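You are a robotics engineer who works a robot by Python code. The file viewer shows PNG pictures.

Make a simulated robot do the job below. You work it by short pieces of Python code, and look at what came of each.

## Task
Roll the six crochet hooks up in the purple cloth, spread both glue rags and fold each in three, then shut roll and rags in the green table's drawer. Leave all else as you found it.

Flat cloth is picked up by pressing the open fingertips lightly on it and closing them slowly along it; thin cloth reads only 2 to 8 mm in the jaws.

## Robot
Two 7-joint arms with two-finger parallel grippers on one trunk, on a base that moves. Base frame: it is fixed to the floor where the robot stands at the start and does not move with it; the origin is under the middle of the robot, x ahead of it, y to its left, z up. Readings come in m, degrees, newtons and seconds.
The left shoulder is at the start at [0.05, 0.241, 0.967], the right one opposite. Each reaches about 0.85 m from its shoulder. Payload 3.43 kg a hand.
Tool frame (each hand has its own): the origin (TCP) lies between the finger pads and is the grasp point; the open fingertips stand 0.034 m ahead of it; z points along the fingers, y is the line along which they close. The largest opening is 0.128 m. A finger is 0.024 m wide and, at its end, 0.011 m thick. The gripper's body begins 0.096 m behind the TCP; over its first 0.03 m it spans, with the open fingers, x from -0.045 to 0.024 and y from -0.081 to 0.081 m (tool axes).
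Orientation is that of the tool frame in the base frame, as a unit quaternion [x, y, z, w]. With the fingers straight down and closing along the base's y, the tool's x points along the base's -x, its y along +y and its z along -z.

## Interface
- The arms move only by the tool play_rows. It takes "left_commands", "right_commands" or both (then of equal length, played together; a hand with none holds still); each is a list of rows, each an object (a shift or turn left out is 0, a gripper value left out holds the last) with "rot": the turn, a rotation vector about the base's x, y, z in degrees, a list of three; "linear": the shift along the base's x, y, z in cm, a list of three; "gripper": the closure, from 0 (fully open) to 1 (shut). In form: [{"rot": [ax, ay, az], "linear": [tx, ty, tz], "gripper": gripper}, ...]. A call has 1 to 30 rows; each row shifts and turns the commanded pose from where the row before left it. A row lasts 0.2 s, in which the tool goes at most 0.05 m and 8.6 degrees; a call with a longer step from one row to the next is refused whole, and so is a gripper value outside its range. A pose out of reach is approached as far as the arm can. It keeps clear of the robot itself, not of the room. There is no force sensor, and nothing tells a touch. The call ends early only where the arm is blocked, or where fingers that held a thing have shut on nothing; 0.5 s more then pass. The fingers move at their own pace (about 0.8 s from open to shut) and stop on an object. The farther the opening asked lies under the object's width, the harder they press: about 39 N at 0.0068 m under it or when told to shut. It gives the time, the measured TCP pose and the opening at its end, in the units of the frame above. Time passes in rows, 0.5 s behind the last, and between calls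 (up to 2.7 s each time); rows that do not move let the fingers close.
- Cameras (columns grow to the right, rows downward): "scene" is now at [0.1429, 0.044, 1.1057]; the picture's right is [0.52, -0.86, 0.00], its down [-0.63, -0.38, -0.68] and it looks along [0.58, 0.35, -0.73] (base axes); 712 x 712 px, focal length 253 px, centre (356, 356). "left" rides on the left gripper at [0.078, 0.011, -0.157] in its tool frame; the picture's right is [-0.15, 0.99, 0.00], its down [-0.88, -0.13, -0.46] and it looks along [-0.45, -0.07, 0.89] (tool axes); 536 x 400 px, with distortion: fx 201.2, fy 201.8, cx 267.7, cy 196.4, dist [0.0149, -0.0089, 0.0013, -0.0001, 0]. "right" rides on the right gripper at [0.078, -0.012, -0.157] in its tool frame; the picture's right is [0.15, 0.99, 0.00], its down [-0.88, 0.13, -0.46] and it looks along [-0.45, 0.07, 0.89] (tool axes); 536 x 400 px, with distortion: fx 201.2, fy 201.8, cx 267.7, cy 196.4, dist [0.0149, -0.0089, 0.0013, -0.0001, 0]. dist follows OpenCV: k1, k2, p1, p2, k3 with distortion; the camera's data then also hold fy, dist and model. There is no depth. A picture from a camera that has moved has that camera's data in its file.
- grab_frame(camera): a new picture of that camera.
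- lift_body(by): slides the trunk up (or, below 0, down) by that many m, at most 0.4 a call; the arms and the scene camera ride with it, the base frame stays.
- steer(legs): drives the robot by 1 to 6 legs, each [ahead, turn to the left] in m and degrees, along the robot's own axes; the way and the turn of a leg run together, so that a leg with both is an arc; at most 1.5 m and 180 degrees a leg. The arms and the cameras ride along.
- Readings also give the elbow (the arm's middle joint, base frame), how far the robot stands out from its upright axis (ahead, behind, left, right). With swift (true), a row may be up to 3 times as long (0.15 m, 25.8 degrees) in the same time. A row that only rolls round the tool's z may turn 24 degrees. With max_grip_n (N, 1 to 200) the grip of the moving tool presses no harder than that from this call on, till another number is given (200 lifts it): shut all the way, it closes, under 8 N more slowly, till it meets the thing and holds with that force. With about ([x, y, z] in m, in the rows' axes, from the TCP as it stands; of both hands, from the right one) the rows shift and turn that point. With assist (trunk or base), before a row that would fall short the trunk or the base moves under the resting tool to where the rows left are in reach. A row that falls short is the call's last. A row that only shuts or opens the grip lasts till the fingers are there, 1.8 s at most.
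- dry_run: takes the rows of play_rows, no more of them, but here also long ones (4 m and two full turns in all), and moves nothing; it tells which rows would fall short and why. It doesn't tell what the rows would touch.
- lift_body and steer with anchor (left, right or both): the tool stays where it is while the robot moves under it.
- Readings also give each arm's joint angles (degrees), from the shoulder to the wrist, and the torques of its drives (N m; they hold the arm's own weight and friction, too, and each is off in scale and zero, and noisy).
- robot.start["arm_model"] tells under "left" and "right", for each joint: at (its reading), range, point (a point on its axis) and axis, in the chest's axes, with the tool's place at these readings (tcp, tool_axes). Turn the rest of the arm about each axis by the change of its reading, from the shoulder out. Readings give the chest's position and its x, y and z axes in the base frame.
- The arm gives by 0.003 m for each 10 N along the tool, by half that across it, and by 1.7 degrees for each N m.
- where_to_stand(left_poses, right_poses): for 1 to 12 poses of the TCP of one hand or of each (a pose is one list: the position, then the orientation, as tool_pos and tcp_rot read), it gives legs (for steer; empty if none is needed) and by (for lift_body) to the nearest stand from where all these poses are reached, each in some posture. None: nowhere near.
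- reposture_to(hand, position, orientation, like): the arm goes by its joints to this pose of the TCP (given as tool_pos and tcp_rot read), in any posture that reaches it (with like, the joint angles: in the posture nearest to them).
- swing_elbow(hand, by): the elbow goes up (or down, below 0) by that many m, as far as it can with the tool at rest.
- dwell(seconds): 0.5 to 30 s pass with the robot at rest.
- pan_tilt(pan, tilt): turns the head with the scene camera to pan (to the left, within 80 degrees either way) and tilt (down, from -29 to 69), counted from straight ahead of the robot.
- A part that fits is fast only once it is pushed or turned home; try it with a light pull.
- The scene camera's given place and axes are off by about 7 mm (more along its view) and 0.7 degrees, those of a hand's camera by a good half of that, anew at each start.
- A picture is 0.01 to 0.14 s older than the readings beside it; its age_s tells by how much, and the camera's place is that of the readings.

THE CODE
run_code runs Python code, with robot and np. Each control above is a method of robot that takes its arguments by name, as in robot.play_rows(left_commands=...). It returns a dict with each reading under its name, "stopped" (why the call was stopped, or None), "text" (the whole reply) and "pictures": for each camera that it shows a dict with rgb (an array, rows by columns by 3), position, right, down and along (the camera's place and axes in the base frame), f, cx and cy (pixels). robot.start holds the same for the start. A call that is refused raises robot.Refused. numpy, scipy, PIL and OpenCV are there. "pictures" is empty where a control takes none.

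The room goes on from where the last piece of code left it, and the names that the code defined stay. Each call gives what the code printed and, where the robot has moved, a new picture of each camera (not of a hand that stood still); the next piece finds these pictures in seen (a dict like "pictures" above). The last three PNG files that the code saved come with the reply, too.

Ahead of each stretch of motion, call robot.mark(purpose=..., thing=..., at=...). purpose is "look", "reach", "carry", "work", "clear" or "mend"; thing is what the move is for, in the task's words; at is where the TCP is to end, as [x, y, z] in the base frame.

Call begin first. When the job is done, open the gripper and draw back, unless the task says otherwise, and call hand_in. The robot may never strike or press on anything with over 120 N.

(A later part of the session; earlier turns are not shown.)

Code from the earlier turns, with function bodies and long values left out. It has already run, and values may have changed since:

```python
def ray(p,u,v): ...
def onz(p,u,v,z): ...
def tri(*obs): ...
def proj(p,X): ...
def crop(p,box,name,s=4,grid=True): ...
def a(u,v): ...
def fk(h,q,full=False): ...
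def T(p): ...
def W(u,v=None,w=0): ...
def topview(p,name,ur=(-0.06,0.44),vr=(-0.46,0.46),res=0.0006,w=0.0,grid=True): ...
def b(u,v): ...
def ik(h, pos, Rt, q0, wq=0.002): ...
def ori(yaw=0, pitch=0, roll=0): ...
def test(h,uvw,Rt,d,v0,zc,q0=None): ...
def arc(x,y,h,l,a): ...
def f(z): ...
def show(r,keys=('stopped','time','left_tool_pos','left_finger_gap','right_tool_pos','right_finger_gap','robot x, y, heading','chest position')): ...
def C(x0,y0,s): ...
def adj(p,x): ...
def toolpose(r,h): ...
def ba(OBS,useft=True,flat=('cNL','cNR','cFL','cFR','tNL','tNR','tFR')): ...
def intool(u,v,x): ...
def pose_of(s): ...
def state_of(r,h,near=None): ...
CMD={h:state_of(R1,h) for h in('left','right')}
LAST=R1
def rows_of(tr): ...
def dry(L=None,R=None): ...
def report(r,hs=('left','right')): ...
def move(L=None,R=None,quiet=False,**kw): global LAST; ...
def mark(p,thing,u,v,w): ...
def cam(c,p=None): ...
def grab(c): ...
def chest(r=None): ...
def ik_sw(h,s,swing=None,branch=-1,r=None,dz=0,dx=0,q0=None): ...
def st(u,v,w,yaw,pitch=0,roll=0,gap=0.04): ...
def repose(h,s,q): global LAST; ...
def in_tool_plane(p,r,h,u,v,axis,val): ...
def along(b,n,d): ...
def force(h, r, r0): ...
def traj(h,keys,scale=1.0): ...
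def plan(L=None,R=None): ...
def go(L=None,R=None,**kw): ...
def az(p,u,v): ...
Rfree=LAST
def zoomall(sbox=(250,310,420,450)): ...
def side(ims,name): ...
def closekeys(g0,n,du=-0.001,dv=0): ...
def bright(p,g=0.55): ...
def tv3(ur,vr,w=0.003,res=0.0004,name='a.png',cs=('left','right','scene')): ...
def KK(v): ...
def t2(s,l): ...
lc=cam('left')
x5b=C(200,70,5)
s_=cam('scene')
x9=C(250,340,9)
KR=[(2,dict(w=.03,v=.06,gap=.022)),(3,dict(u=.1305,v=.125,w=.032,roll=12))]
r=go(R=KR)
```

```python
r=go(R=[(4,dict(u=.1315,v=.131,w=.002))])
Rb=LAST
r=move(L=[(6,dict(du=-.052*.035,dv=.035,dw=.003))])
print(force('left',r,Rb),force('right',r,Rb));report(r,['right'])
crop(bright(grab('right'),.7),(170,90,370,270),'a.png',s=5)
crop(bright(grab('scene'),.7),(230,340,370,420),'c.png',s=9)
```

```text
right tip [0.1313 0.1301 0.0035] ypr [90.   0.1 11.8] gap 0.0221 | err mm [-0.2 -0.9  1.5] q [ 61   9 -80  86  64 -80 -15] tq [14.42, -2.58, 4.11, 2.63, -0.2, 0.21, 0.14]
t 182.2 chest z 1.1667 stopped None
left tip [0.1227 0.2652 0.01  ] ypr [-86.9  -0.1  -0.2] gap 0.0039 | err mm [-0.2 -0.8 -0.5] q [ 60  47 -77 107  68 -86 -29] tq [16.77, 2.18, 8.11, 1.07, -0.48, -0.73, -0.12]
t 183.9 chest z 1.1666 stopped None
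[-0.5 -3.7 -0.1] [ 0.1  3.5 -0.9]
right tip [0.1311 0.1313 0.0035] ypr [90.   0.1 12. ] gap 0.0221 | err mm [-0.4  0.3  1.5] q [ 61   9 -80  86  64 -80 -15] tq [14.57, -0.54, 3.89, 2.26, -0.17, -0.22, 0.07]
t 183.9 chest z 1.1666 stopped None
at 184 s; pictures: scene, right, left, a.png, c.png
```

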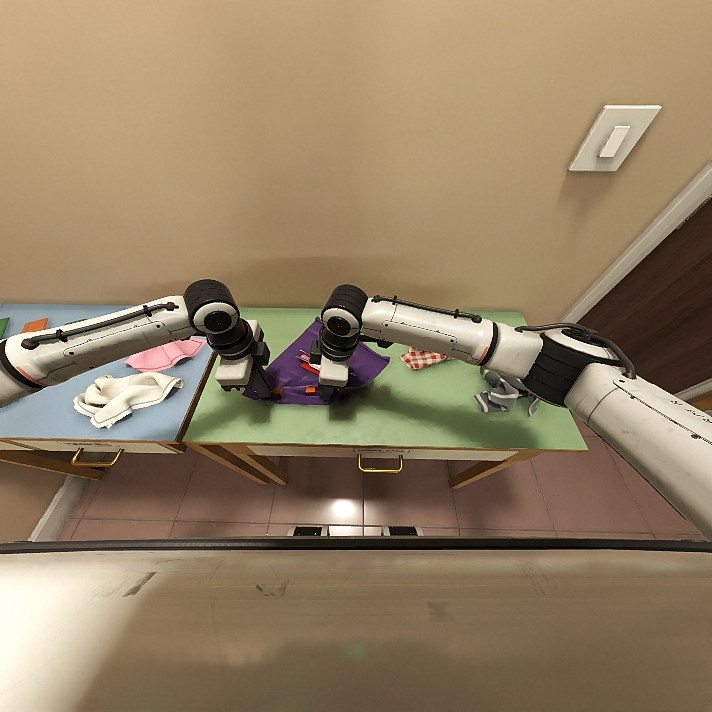

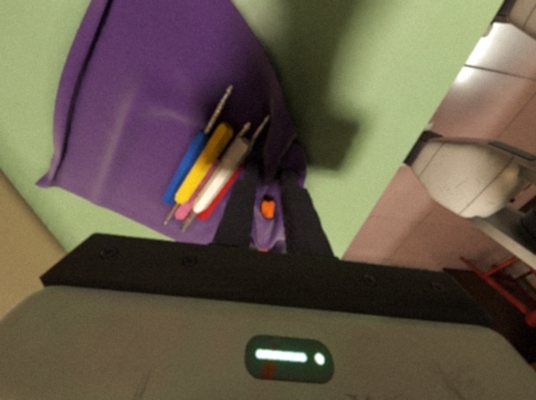

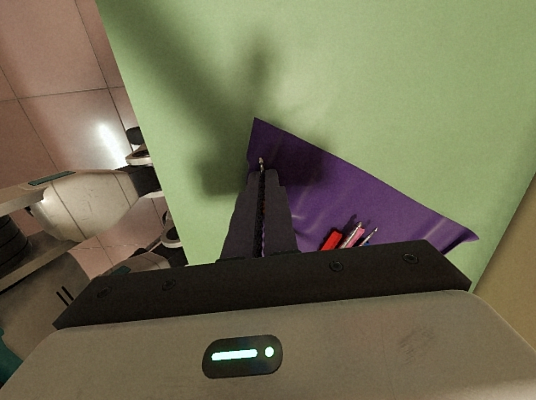

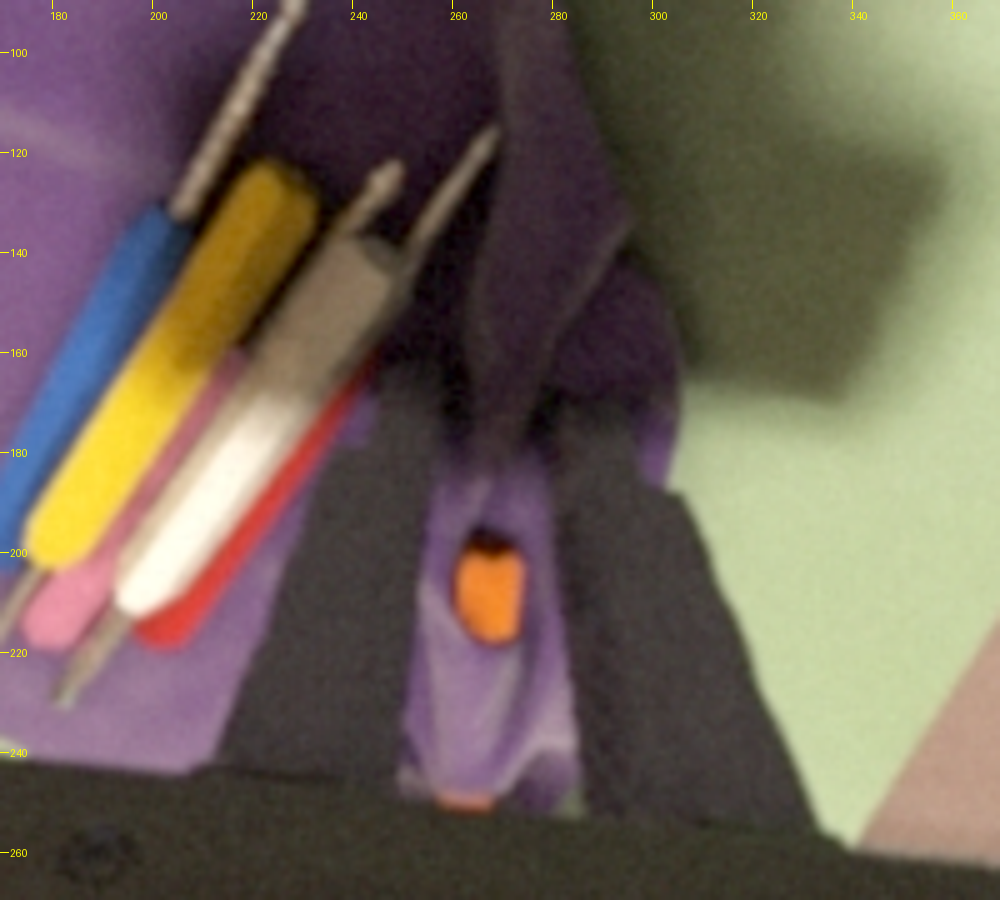

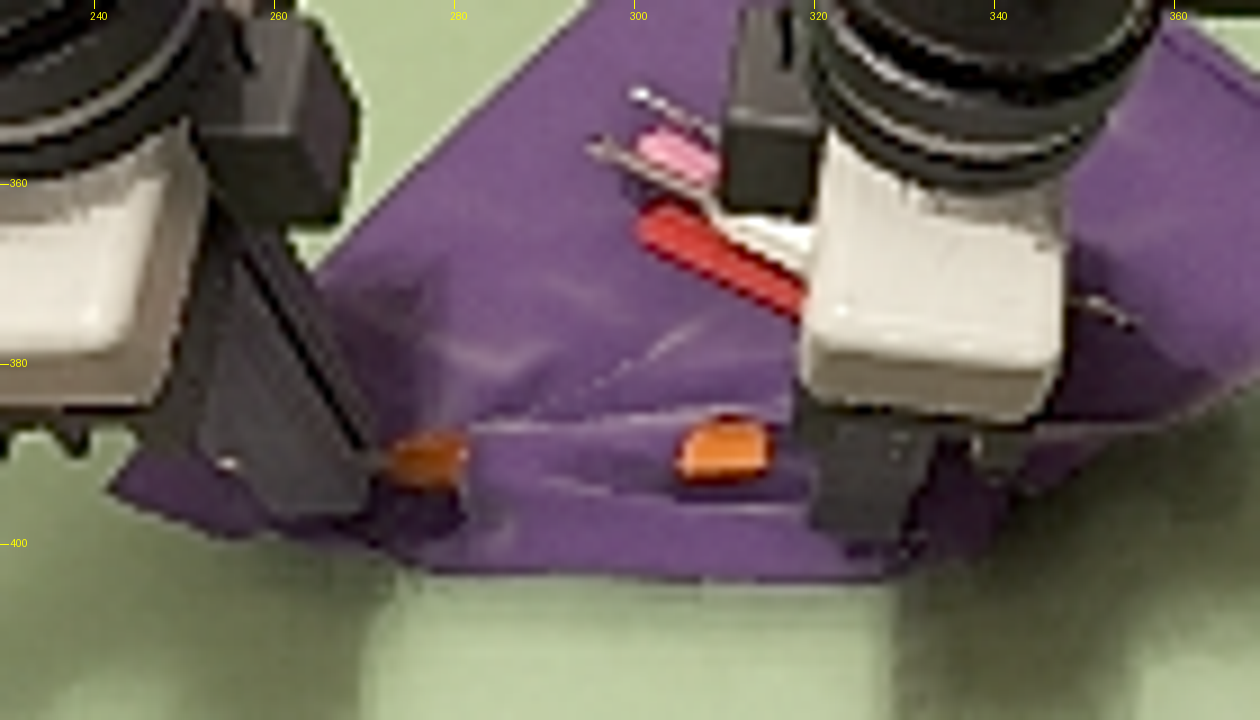

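```python
import inspect
print(CMD)
pl=grab('left'); pr=grab('right'); ps=grab('scene')
from PIL import Image
Image.fromarray(pl['rgb']).resize((1072,800),Image.LANCZOS).save('l.png')
Image.fromarray(pr['rgb']).resize((1072,800),Image.LANCZOS).save('r.png')
Image.fromarray(ps['rgb']).resize((1068,1068),Image.LANCZOS).save('s.png')
```

```text
{'left': array([  0.12284,   0.266  ,   0.0105 , -87.     ,   0.     ,   0.     ,   0.     ]), 'right': array([ 0.1315,  0.131 ,  0.002 , 90.    ,  0.    , 12.    ,  0.022 ])}
at 184 s; pictures: l.png, r.png, s.png
```

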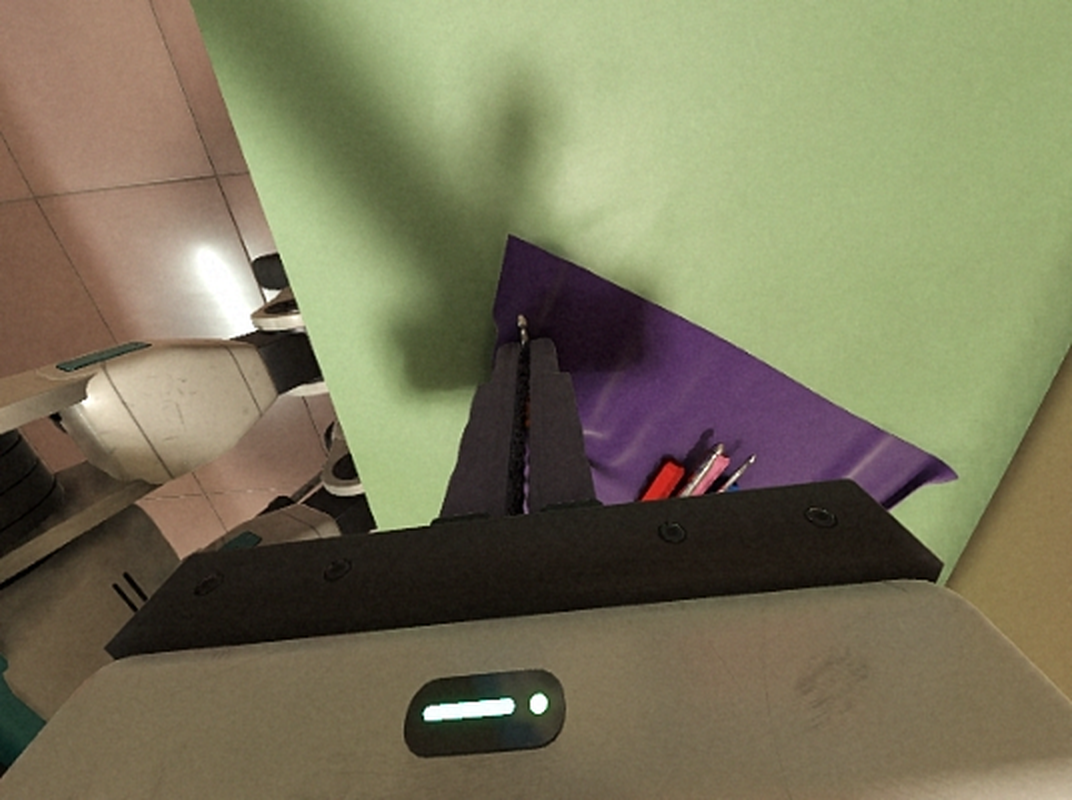

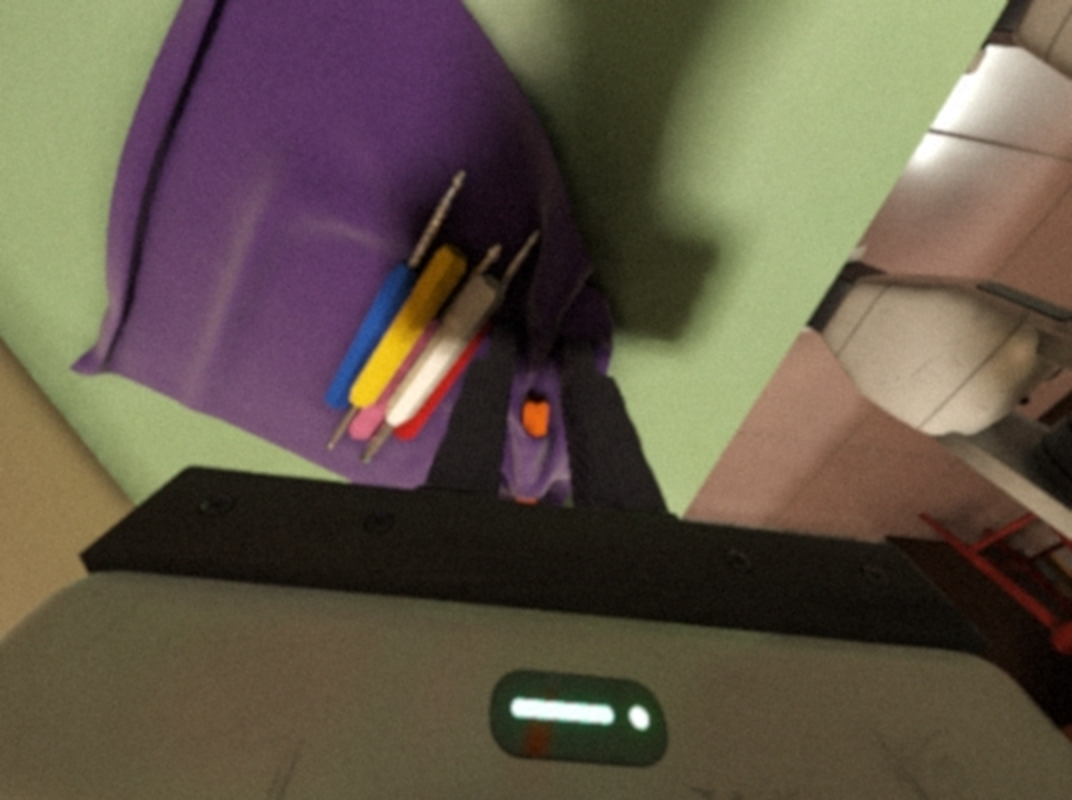

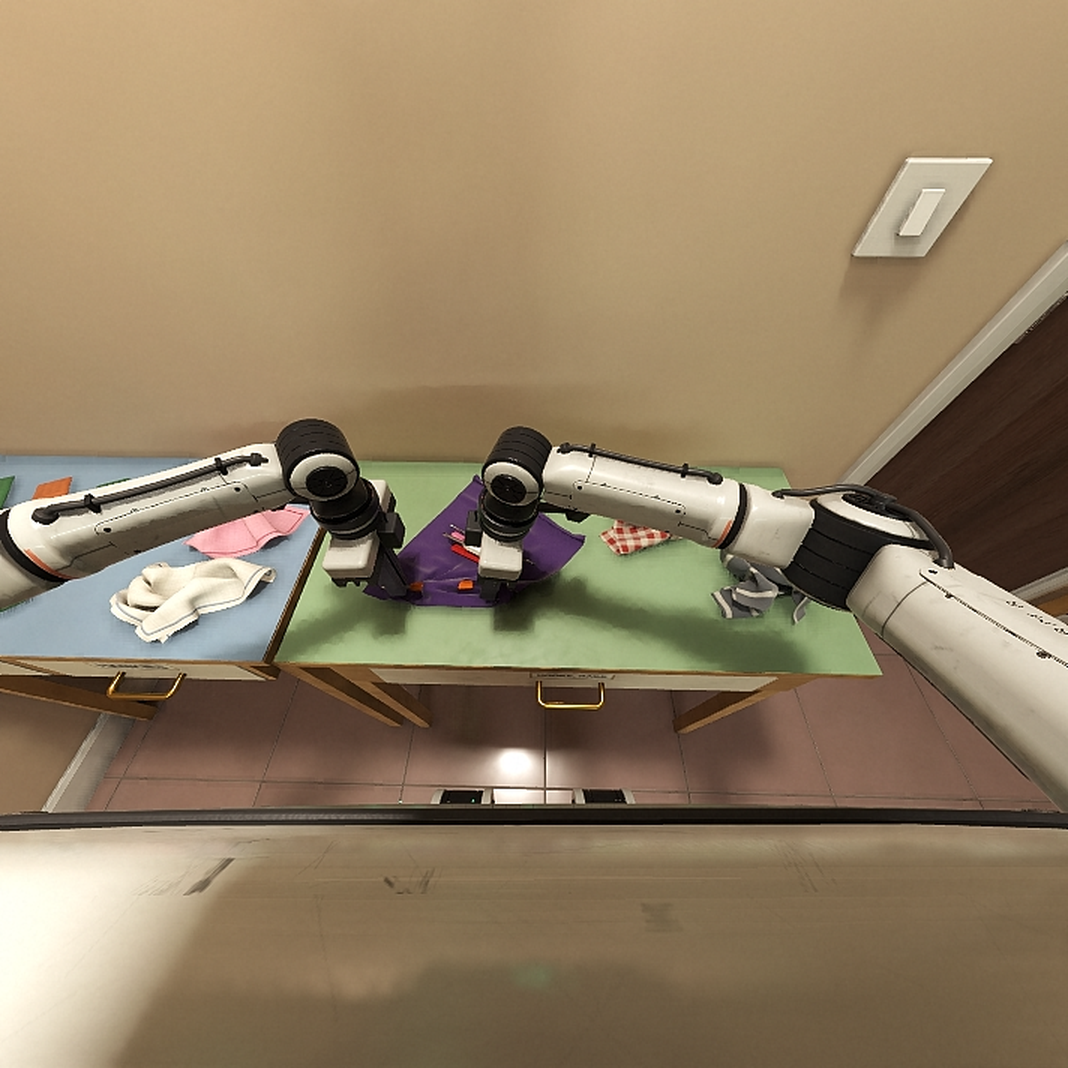

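```python
crop(bright(ps,1.6) if True else ps,(230,310,410,420),'a.png',s=7)
crop(bright(pr,1.6),(200,110,340,270),'b.png',s=7)
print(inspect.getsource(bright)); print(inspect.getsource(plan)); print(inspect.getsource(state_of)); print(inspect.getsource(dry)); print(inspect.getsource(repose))
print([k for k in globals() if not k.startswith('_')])
```

```text
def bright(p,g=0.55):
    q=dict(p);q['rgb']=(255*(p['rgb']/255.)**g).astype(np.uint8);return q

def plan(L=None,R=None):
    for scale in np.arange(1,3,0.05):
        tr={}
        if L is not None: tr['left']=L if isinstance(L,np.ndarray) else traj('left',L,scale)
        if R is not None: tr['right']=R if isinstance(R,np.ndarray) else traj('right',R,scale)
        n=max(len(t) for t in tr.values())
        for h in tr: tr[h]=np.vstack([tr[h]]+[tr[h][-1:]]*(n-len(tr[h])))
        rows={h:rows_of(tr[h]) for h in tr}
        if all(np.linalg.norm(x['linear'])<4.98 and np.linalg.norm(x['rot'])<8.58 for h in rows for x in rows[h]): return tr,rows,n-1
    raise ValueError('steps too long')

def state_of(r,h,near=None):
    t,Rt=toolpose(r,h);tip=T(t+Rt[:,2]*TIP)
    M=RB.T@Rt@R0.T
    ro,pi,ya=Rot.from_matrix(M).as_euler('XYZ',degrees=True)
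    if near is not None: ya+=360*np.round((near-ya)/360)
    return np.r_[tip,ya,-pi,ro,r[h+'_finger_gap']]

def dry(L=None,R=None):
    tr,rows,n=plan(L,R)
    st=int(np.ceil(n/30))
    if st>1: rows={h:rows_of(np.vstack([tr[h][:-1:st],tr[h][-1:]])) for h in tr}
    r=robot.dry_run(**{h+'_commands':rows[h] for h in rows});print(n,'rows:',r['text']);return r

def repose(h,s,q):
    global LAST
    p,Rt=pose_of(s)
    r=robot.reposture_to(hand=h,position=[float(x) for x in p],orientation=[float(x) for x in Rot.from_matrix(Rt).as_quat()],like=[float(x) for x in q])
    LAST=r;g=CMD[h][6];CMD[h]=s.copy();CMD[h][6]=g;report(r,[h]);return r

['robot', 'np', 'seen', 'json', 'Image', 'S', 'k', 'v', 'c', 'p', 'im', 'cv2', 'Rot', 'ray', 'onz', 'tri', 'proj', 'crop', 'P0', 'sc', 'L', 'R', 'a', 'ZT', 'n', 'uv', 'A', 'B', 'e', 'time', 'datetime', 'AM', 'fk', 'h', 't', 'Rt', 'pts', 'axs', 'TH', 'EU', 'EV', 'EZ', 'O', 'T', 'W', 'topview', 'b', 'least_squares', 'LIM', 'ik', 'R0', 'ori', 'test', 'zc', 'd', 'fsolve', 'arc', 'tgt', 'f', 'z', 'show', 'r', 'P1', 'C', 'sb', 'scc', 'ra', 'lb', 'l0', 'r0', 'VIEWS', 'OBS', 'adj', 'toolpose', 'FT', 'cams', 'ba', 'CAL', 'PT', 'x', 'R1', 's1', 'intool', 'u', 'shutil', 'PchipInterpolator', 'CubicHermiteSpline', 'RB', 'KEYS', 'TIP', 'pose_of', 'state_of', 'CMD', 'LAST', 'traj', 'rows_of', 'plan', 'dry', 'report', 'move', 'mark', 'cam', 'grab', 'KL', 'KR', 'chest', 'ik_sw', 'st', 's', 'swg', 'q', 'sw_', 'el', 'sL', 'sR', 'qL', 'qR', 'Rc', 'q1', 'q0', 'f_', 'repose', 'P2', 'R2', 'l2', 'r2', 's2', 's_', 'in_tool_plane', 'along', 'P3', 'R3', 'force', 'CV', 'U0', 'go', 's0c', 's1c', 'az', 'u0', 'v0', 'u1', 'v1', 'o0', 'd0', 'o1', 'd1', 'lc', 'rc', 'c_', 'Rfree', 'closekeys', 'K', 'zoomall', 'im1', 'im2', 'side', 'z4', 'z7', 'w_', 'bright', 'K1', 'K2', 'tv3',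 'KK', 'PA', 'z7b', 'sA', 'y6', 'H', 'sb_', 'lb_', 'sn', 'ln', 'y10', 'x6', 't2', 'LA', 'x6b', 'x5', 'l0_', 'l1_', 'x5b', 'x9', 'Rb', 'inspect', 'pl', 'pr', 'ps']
at 184 s; pictures: a.png, b.png
```

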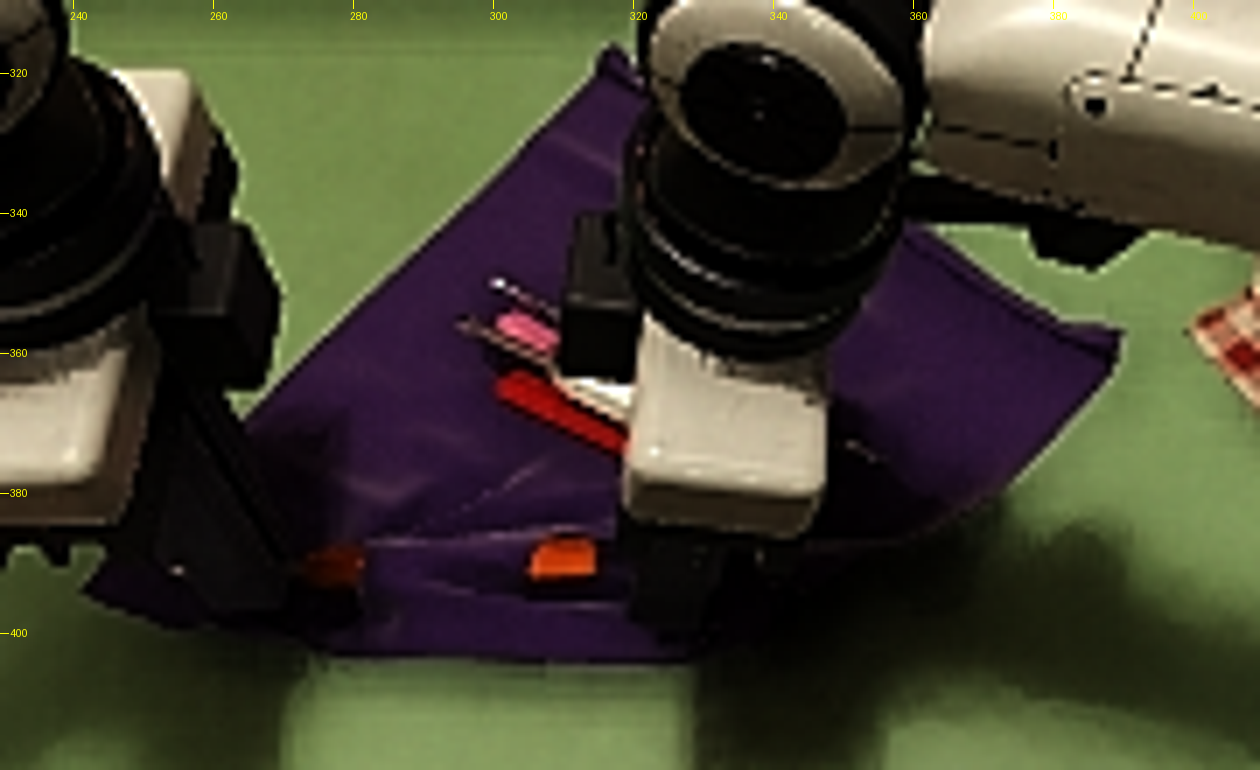

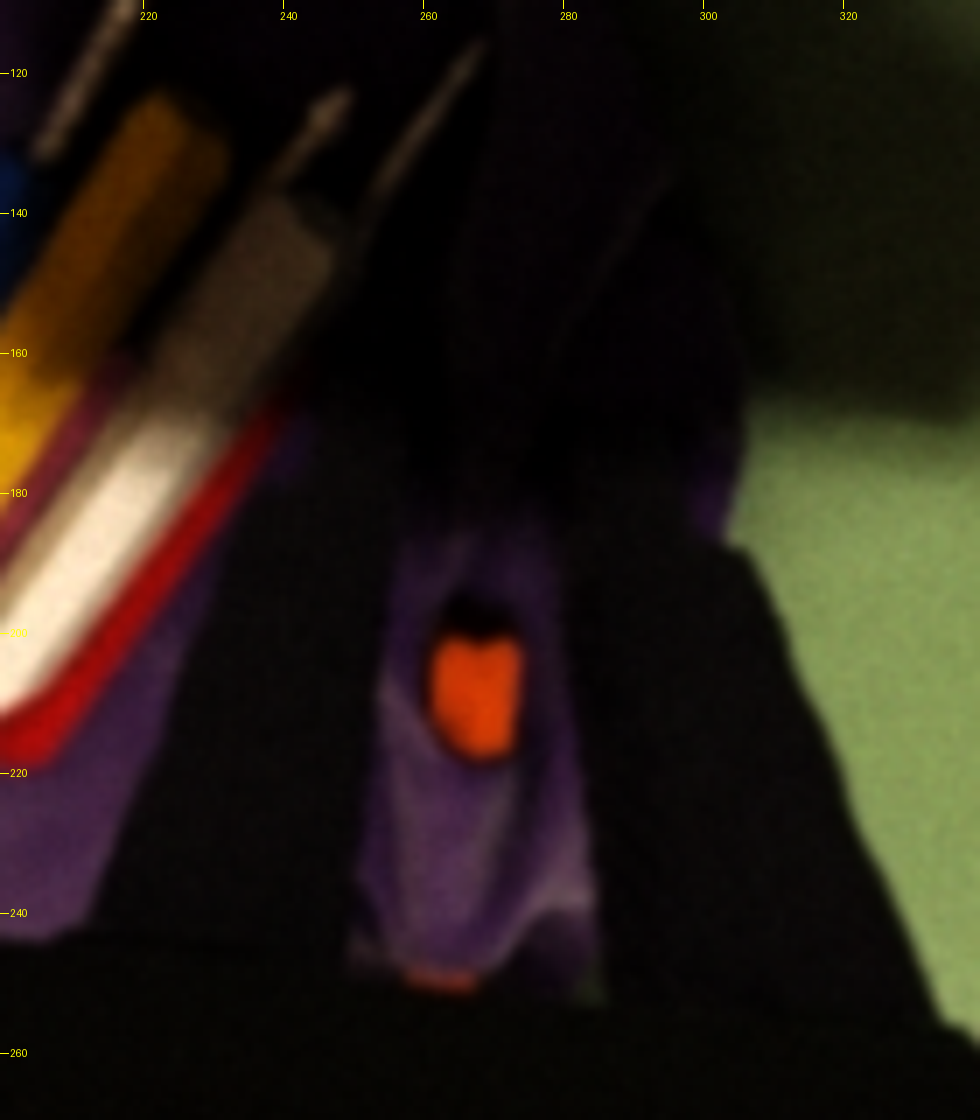

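```python
mark('mend','orange crochet hook',0.121,0.296,0.0105)
r0=LAST
r=go(R=[(2,dict(w=-0.0035)),(5,dict())],L=[(2,dict()),(5,dict(du=-0.0015,dv=0.03))],max_grip_n=15)
print('L',force('left',r,r0),'R',force('right',r,r0))
crop(bright(grab('scene'),0.7),(230,310,410,420),'a.png',s=7)
crop(bright(grab('right'),0.6),(200,110,340,270),'b.png',s=6)
```

```text
left tip [0.1206 0.2907 0.0096] ypr [-87.1   0.   -0.7] gap 0.0039 | err mm [-0.7 -5.3 -0.9] q [ 59  51 -77 108  69 -85 -33] tq [16.72, 6.58, 8.14, -0.38, -1.43, -2.82, -0.05]
right tip [0.1307 0.1357 0.0037] ypr [90.1  0.2 12.9] gap 0.0221 | err mm [-0.8  4.7  7.2] q [ 60   9 -80  85  64 -80 -15] tq [10.46, 5.29, 1.07, 0.09, -0.77, -1.62, 0.0]
t 185.8 chest z 1.1666 stopped None
L [ 2.1 -8.2 -3.2] R [0.  6.8 8.2]
at 187 s; pictures: scene, left, a.png, b.png
```

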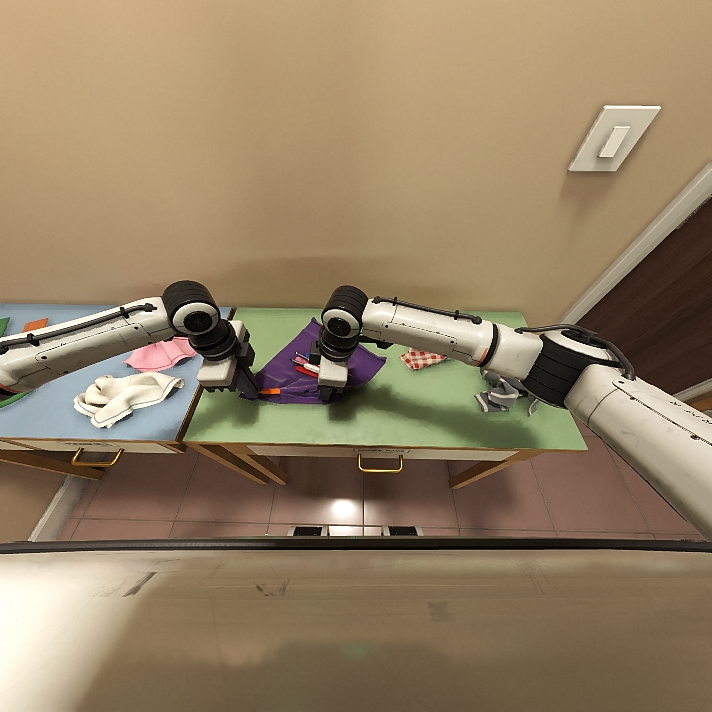

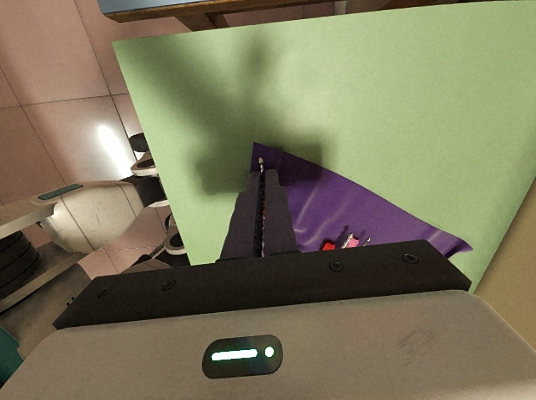

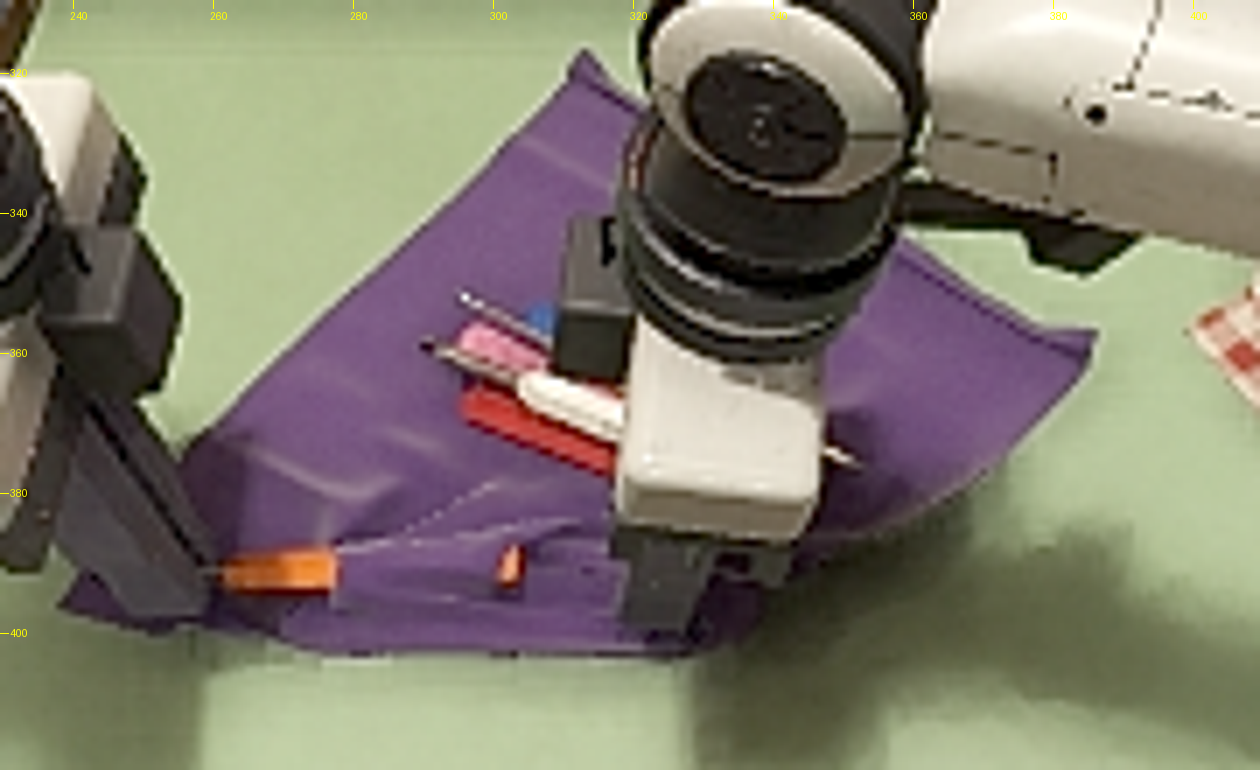

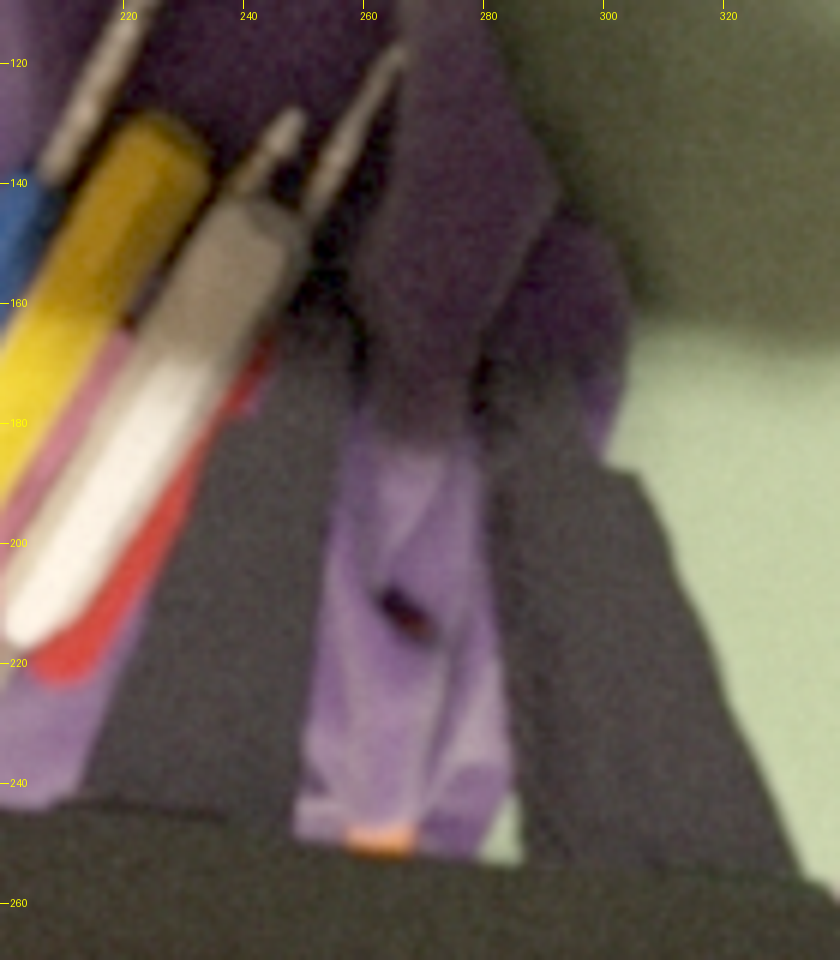

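```python
mark('mend','orange crochet hook',0.119,0.331,0.0105)
r=go(L=[(6,dict(du=-0.0018,dv=0.035))],max_grip_n=15)
report(r,['right'])
print('L',force('left',r,r0),'R',force('right',r,r0))
crop(bright(grab('scene'),0.7),(210,310,390,420),'a.png',s=7)
crop(bright(grab('right'),0.6),(200,110,340,270),'b.png',s=6)
```

```text
left tip [0.1196 0.3258 0.0098] ypr [-86.9   0.   -0.8] gap 0.0039 | err mm [ 0.1 -5.2 -0.7] q [ 59  56 -77 108  70 -82 -37] tq [15.46, 7.16, 7.85, -1.57, -1.76, -2.71, -0.17]
t 188.6 chest z 1.1666 stopped None
right tip [0.1304 0.1364 0.0038] ypr [90.2  0.1 13.2] gap 0.0221 | err mm [-1.1  5.4  7.3] q [ 60   9 -80  86  64 -79 -15] tq [11.02, 5.72, 0.94, -0.35, -0.72, -1.95, -0.05]
t 188.6 chest z 1.1666 stopped None
L [ 1.  -9.1  0.5] R [-0.3  7.9  7.6]
at 189 s; pictures: scene, left, a.png, b.png
```

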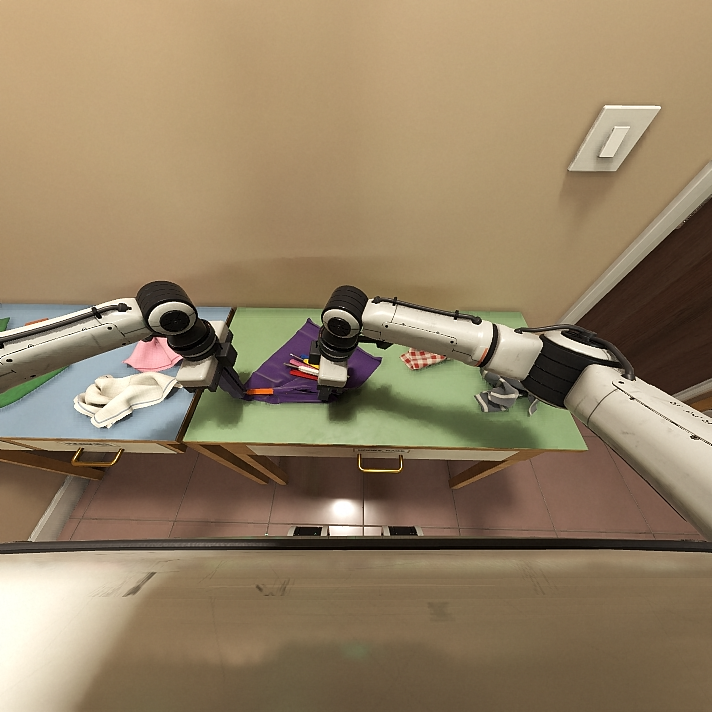

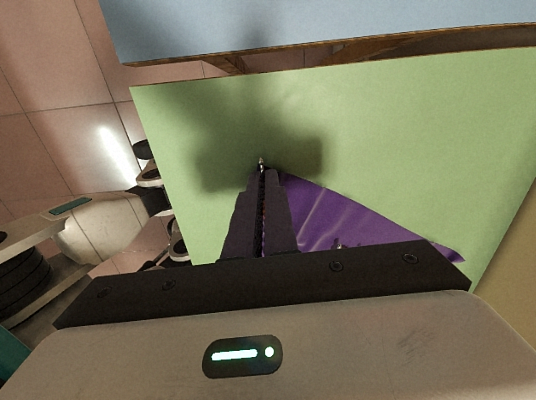

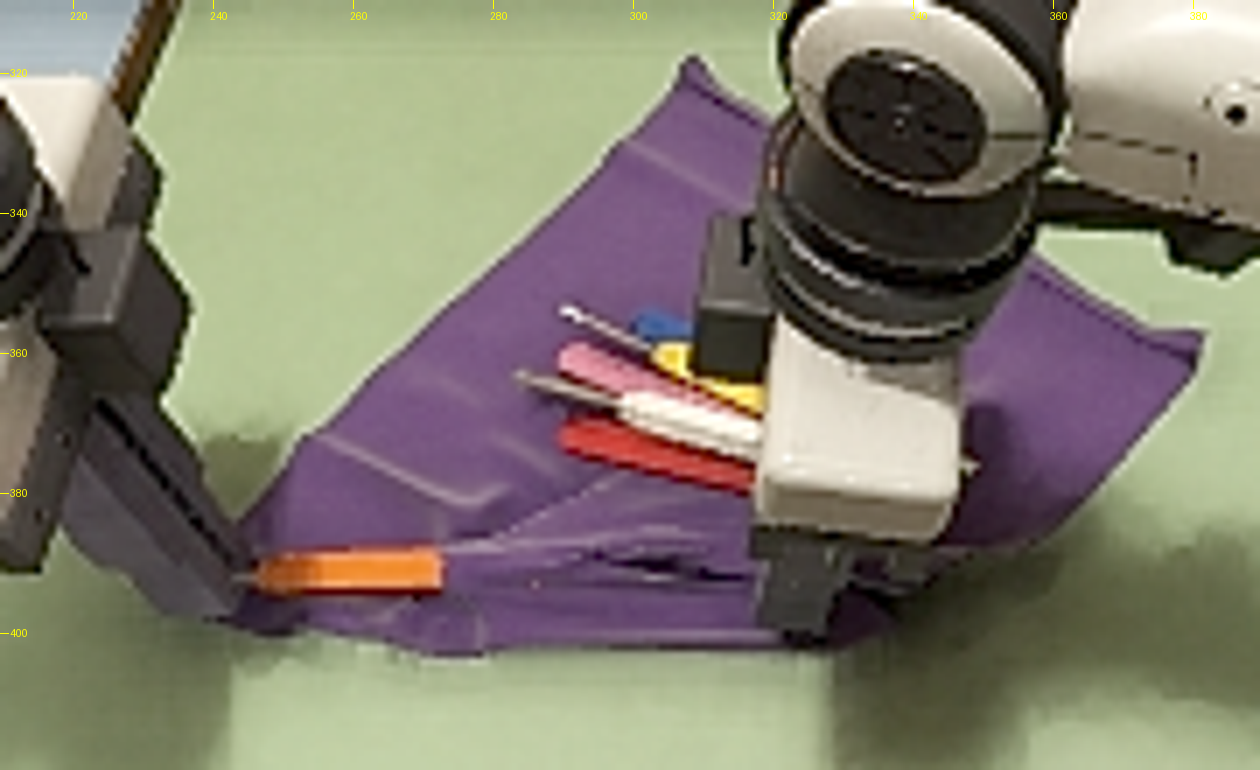

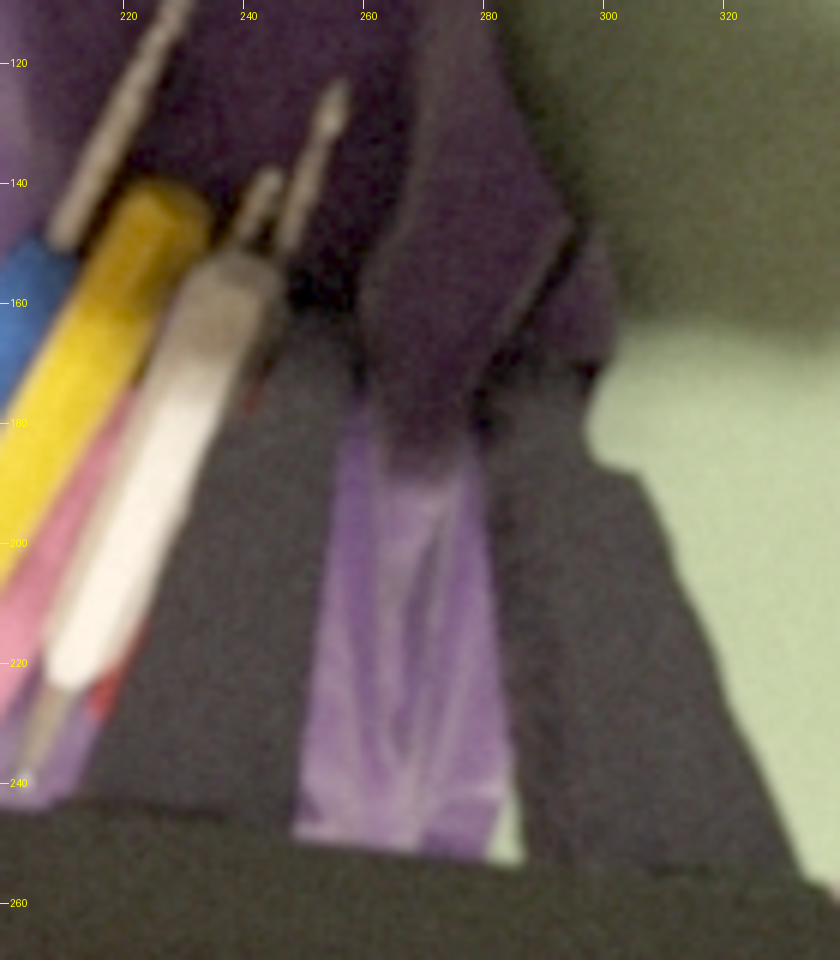

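```python
mark('mend','orange crochet hook',0.116,0.386,0.0105)
r=go(L=[(8,dict(du=-0.0028,dv=0.055))],max_grip_n=15)
report(r,['right'])
print('L',force('left',r,r0),'R',force('right',r,r0))
crop(bright(grab('scene'),0.7),(200,310,380,420),'a.png',s=7)
crop(bright(grab('right'),0.6),(160,60,340,270),'b.png',s=5)
```

```text
left tip [0.1175 0.3829 0.0103] ypr [-86.9   0.1  -0.5] gap 0.0039 | err mm [ 0.7 -3.1 -0.2] q [ 58  64 -76 106  73 -80 -46] tq [13.43, 6.07, 8.11, -0.65, -1.16, -1.67, -0.08]
t 190.5 chest z 1.1666 stopped None
right tip [0.1309 0.1353 0.0035] ypr [90.5  0.5 12.9] gap 0.0221 | err mm [-0.6  4.3  7. ] q [ 60   9 -80  86  63 -79 -16] tq [11.88, 4.38, 1.31, -0.1, -0.73, -1.46, 0.23]
t 190.5 chest z 1.1666 stopped None
L [ 2.2 -6.1  2.4] R [-1.   5.7  7. ]
at 191 s; pictures: scene, left, a.png, b.png
```

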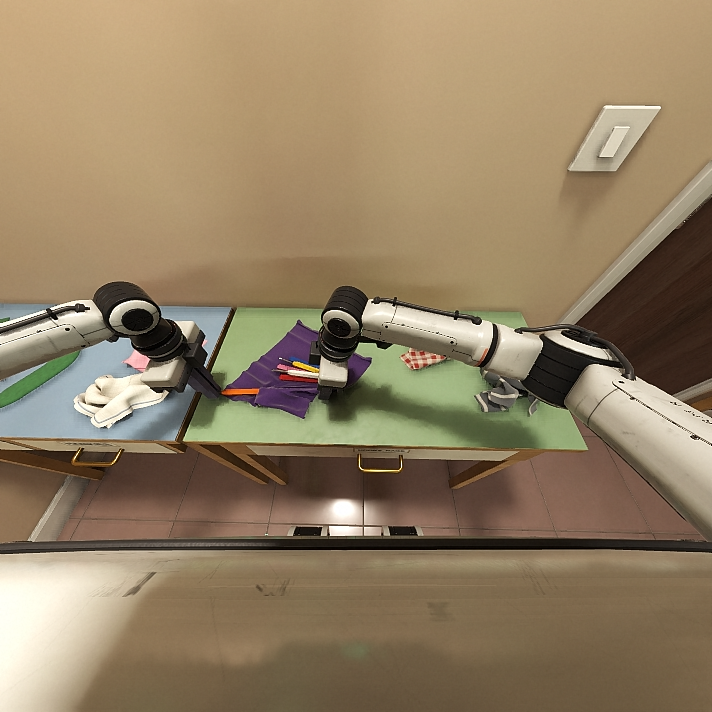

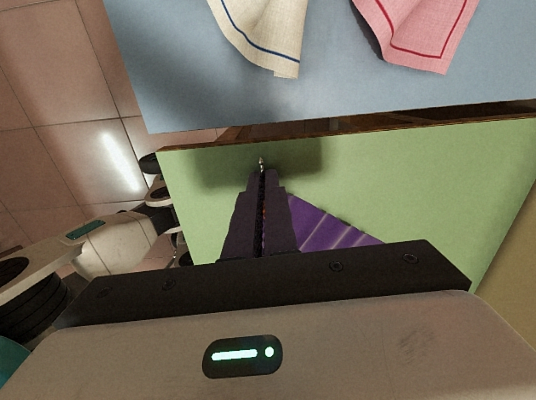

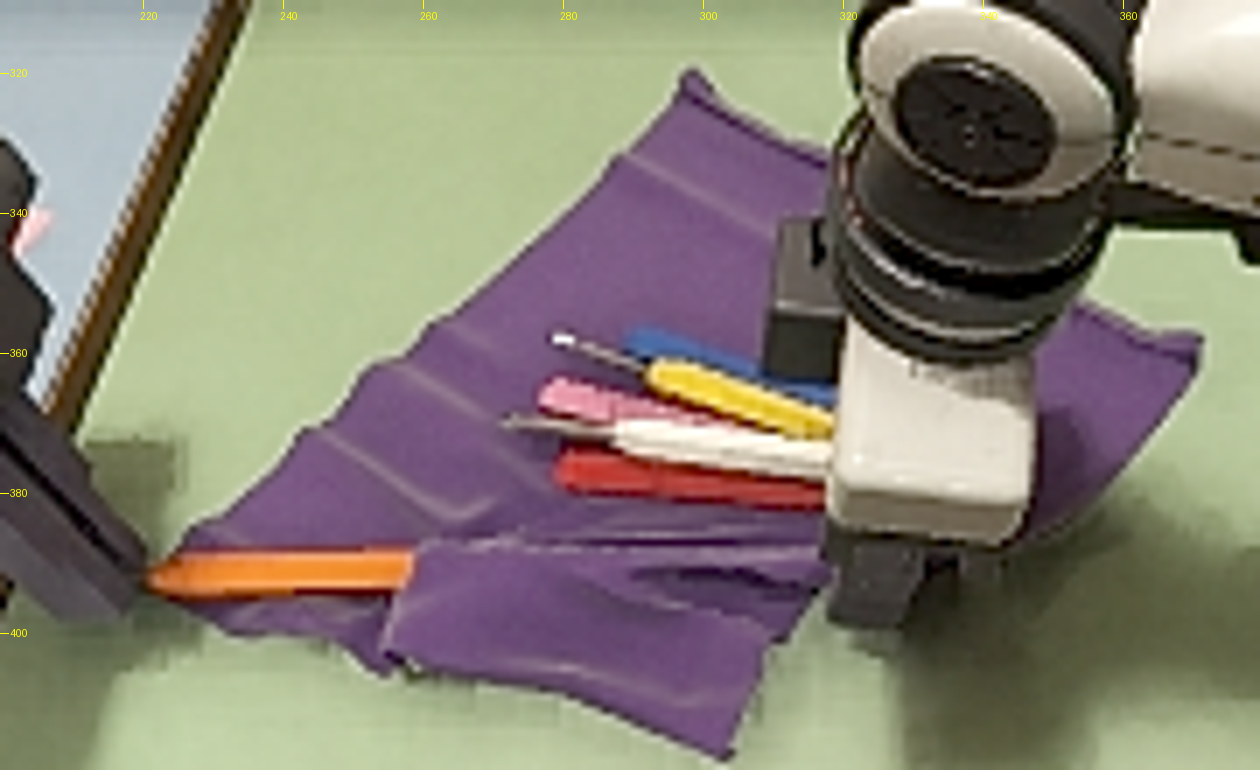

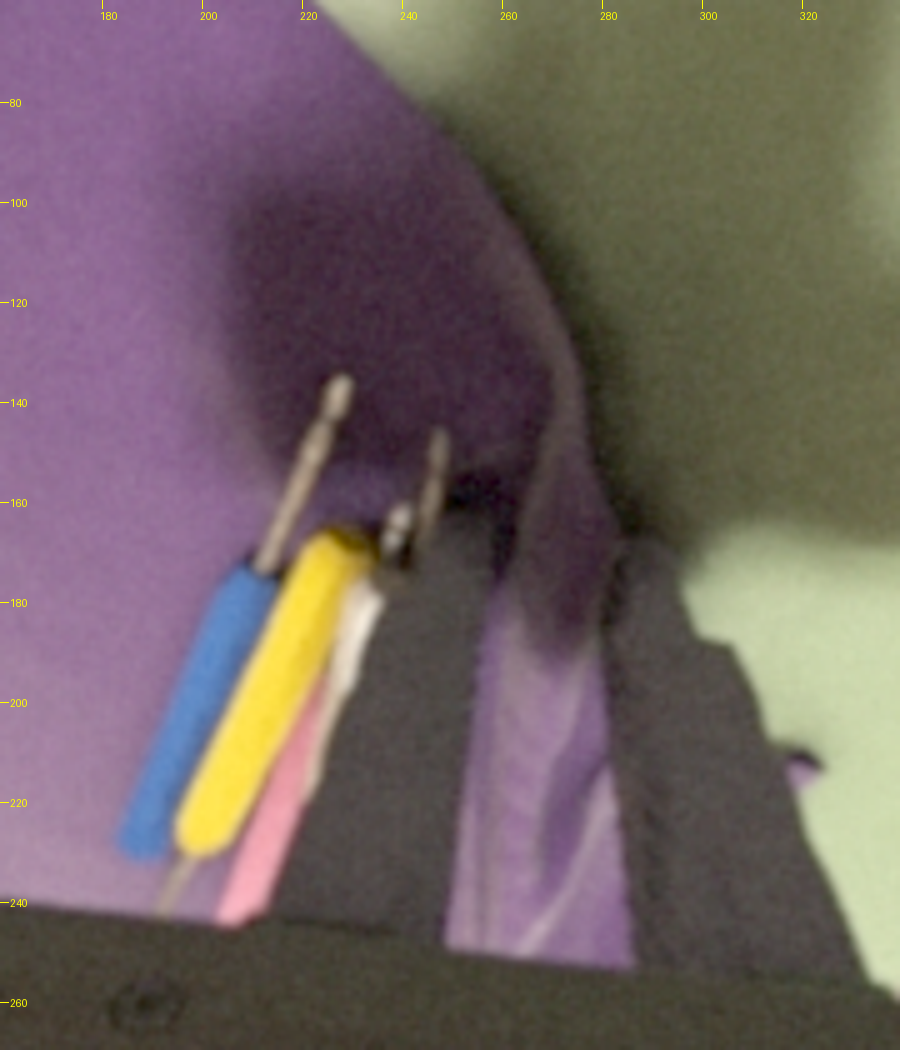

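```python
mark('mend','orange crochet hook',0.115,0.416,0.016)
r=go(L=[(5,dict(du=-0.0015,dv=0.03,dw=0.006))],max_grip_n=15)
report(r,['right'])
print('L',force('left',r,r0),'R',force('right',r,r0))
crop(bright(grab('scene'),0.7),(190,310,370,420),'a.png',s=7)
crop(bright(grab('right'),0.6),(160,60,340,270),'b.png',s=5)
```

```text
left tip [0.1152 0.4166 0.0162] ypr [-86.8   0.1  -0.1] gap 0.0039 | err mm [-0.1  0.6 -0.3] q [ 58  67 -75 105  75 -79 -51] tq [12.79, 3.48, 8.86, 1.14, -0.07, -0.05, -0.09]
t 192.1 chest z 1.1666 stopped None
right tip [0.1316 0.1329 0.0033] ypr [90.4  0.6 12.4] gap 0.0221 | err mm [0.1 1.9 6.8] q [ 60   9 -80  86  63 -80 -15] tq [11.27, 1.34, 1.71, 0.4, -0.39, -0.75, 0.17]
t 192.1 chest z 1.1666 stopped None
L [ 1.6 -0.7  3.3] R [-0.7  0.3  8.6]
at 192 s; pictures: scene, left, a.png, b.png
```

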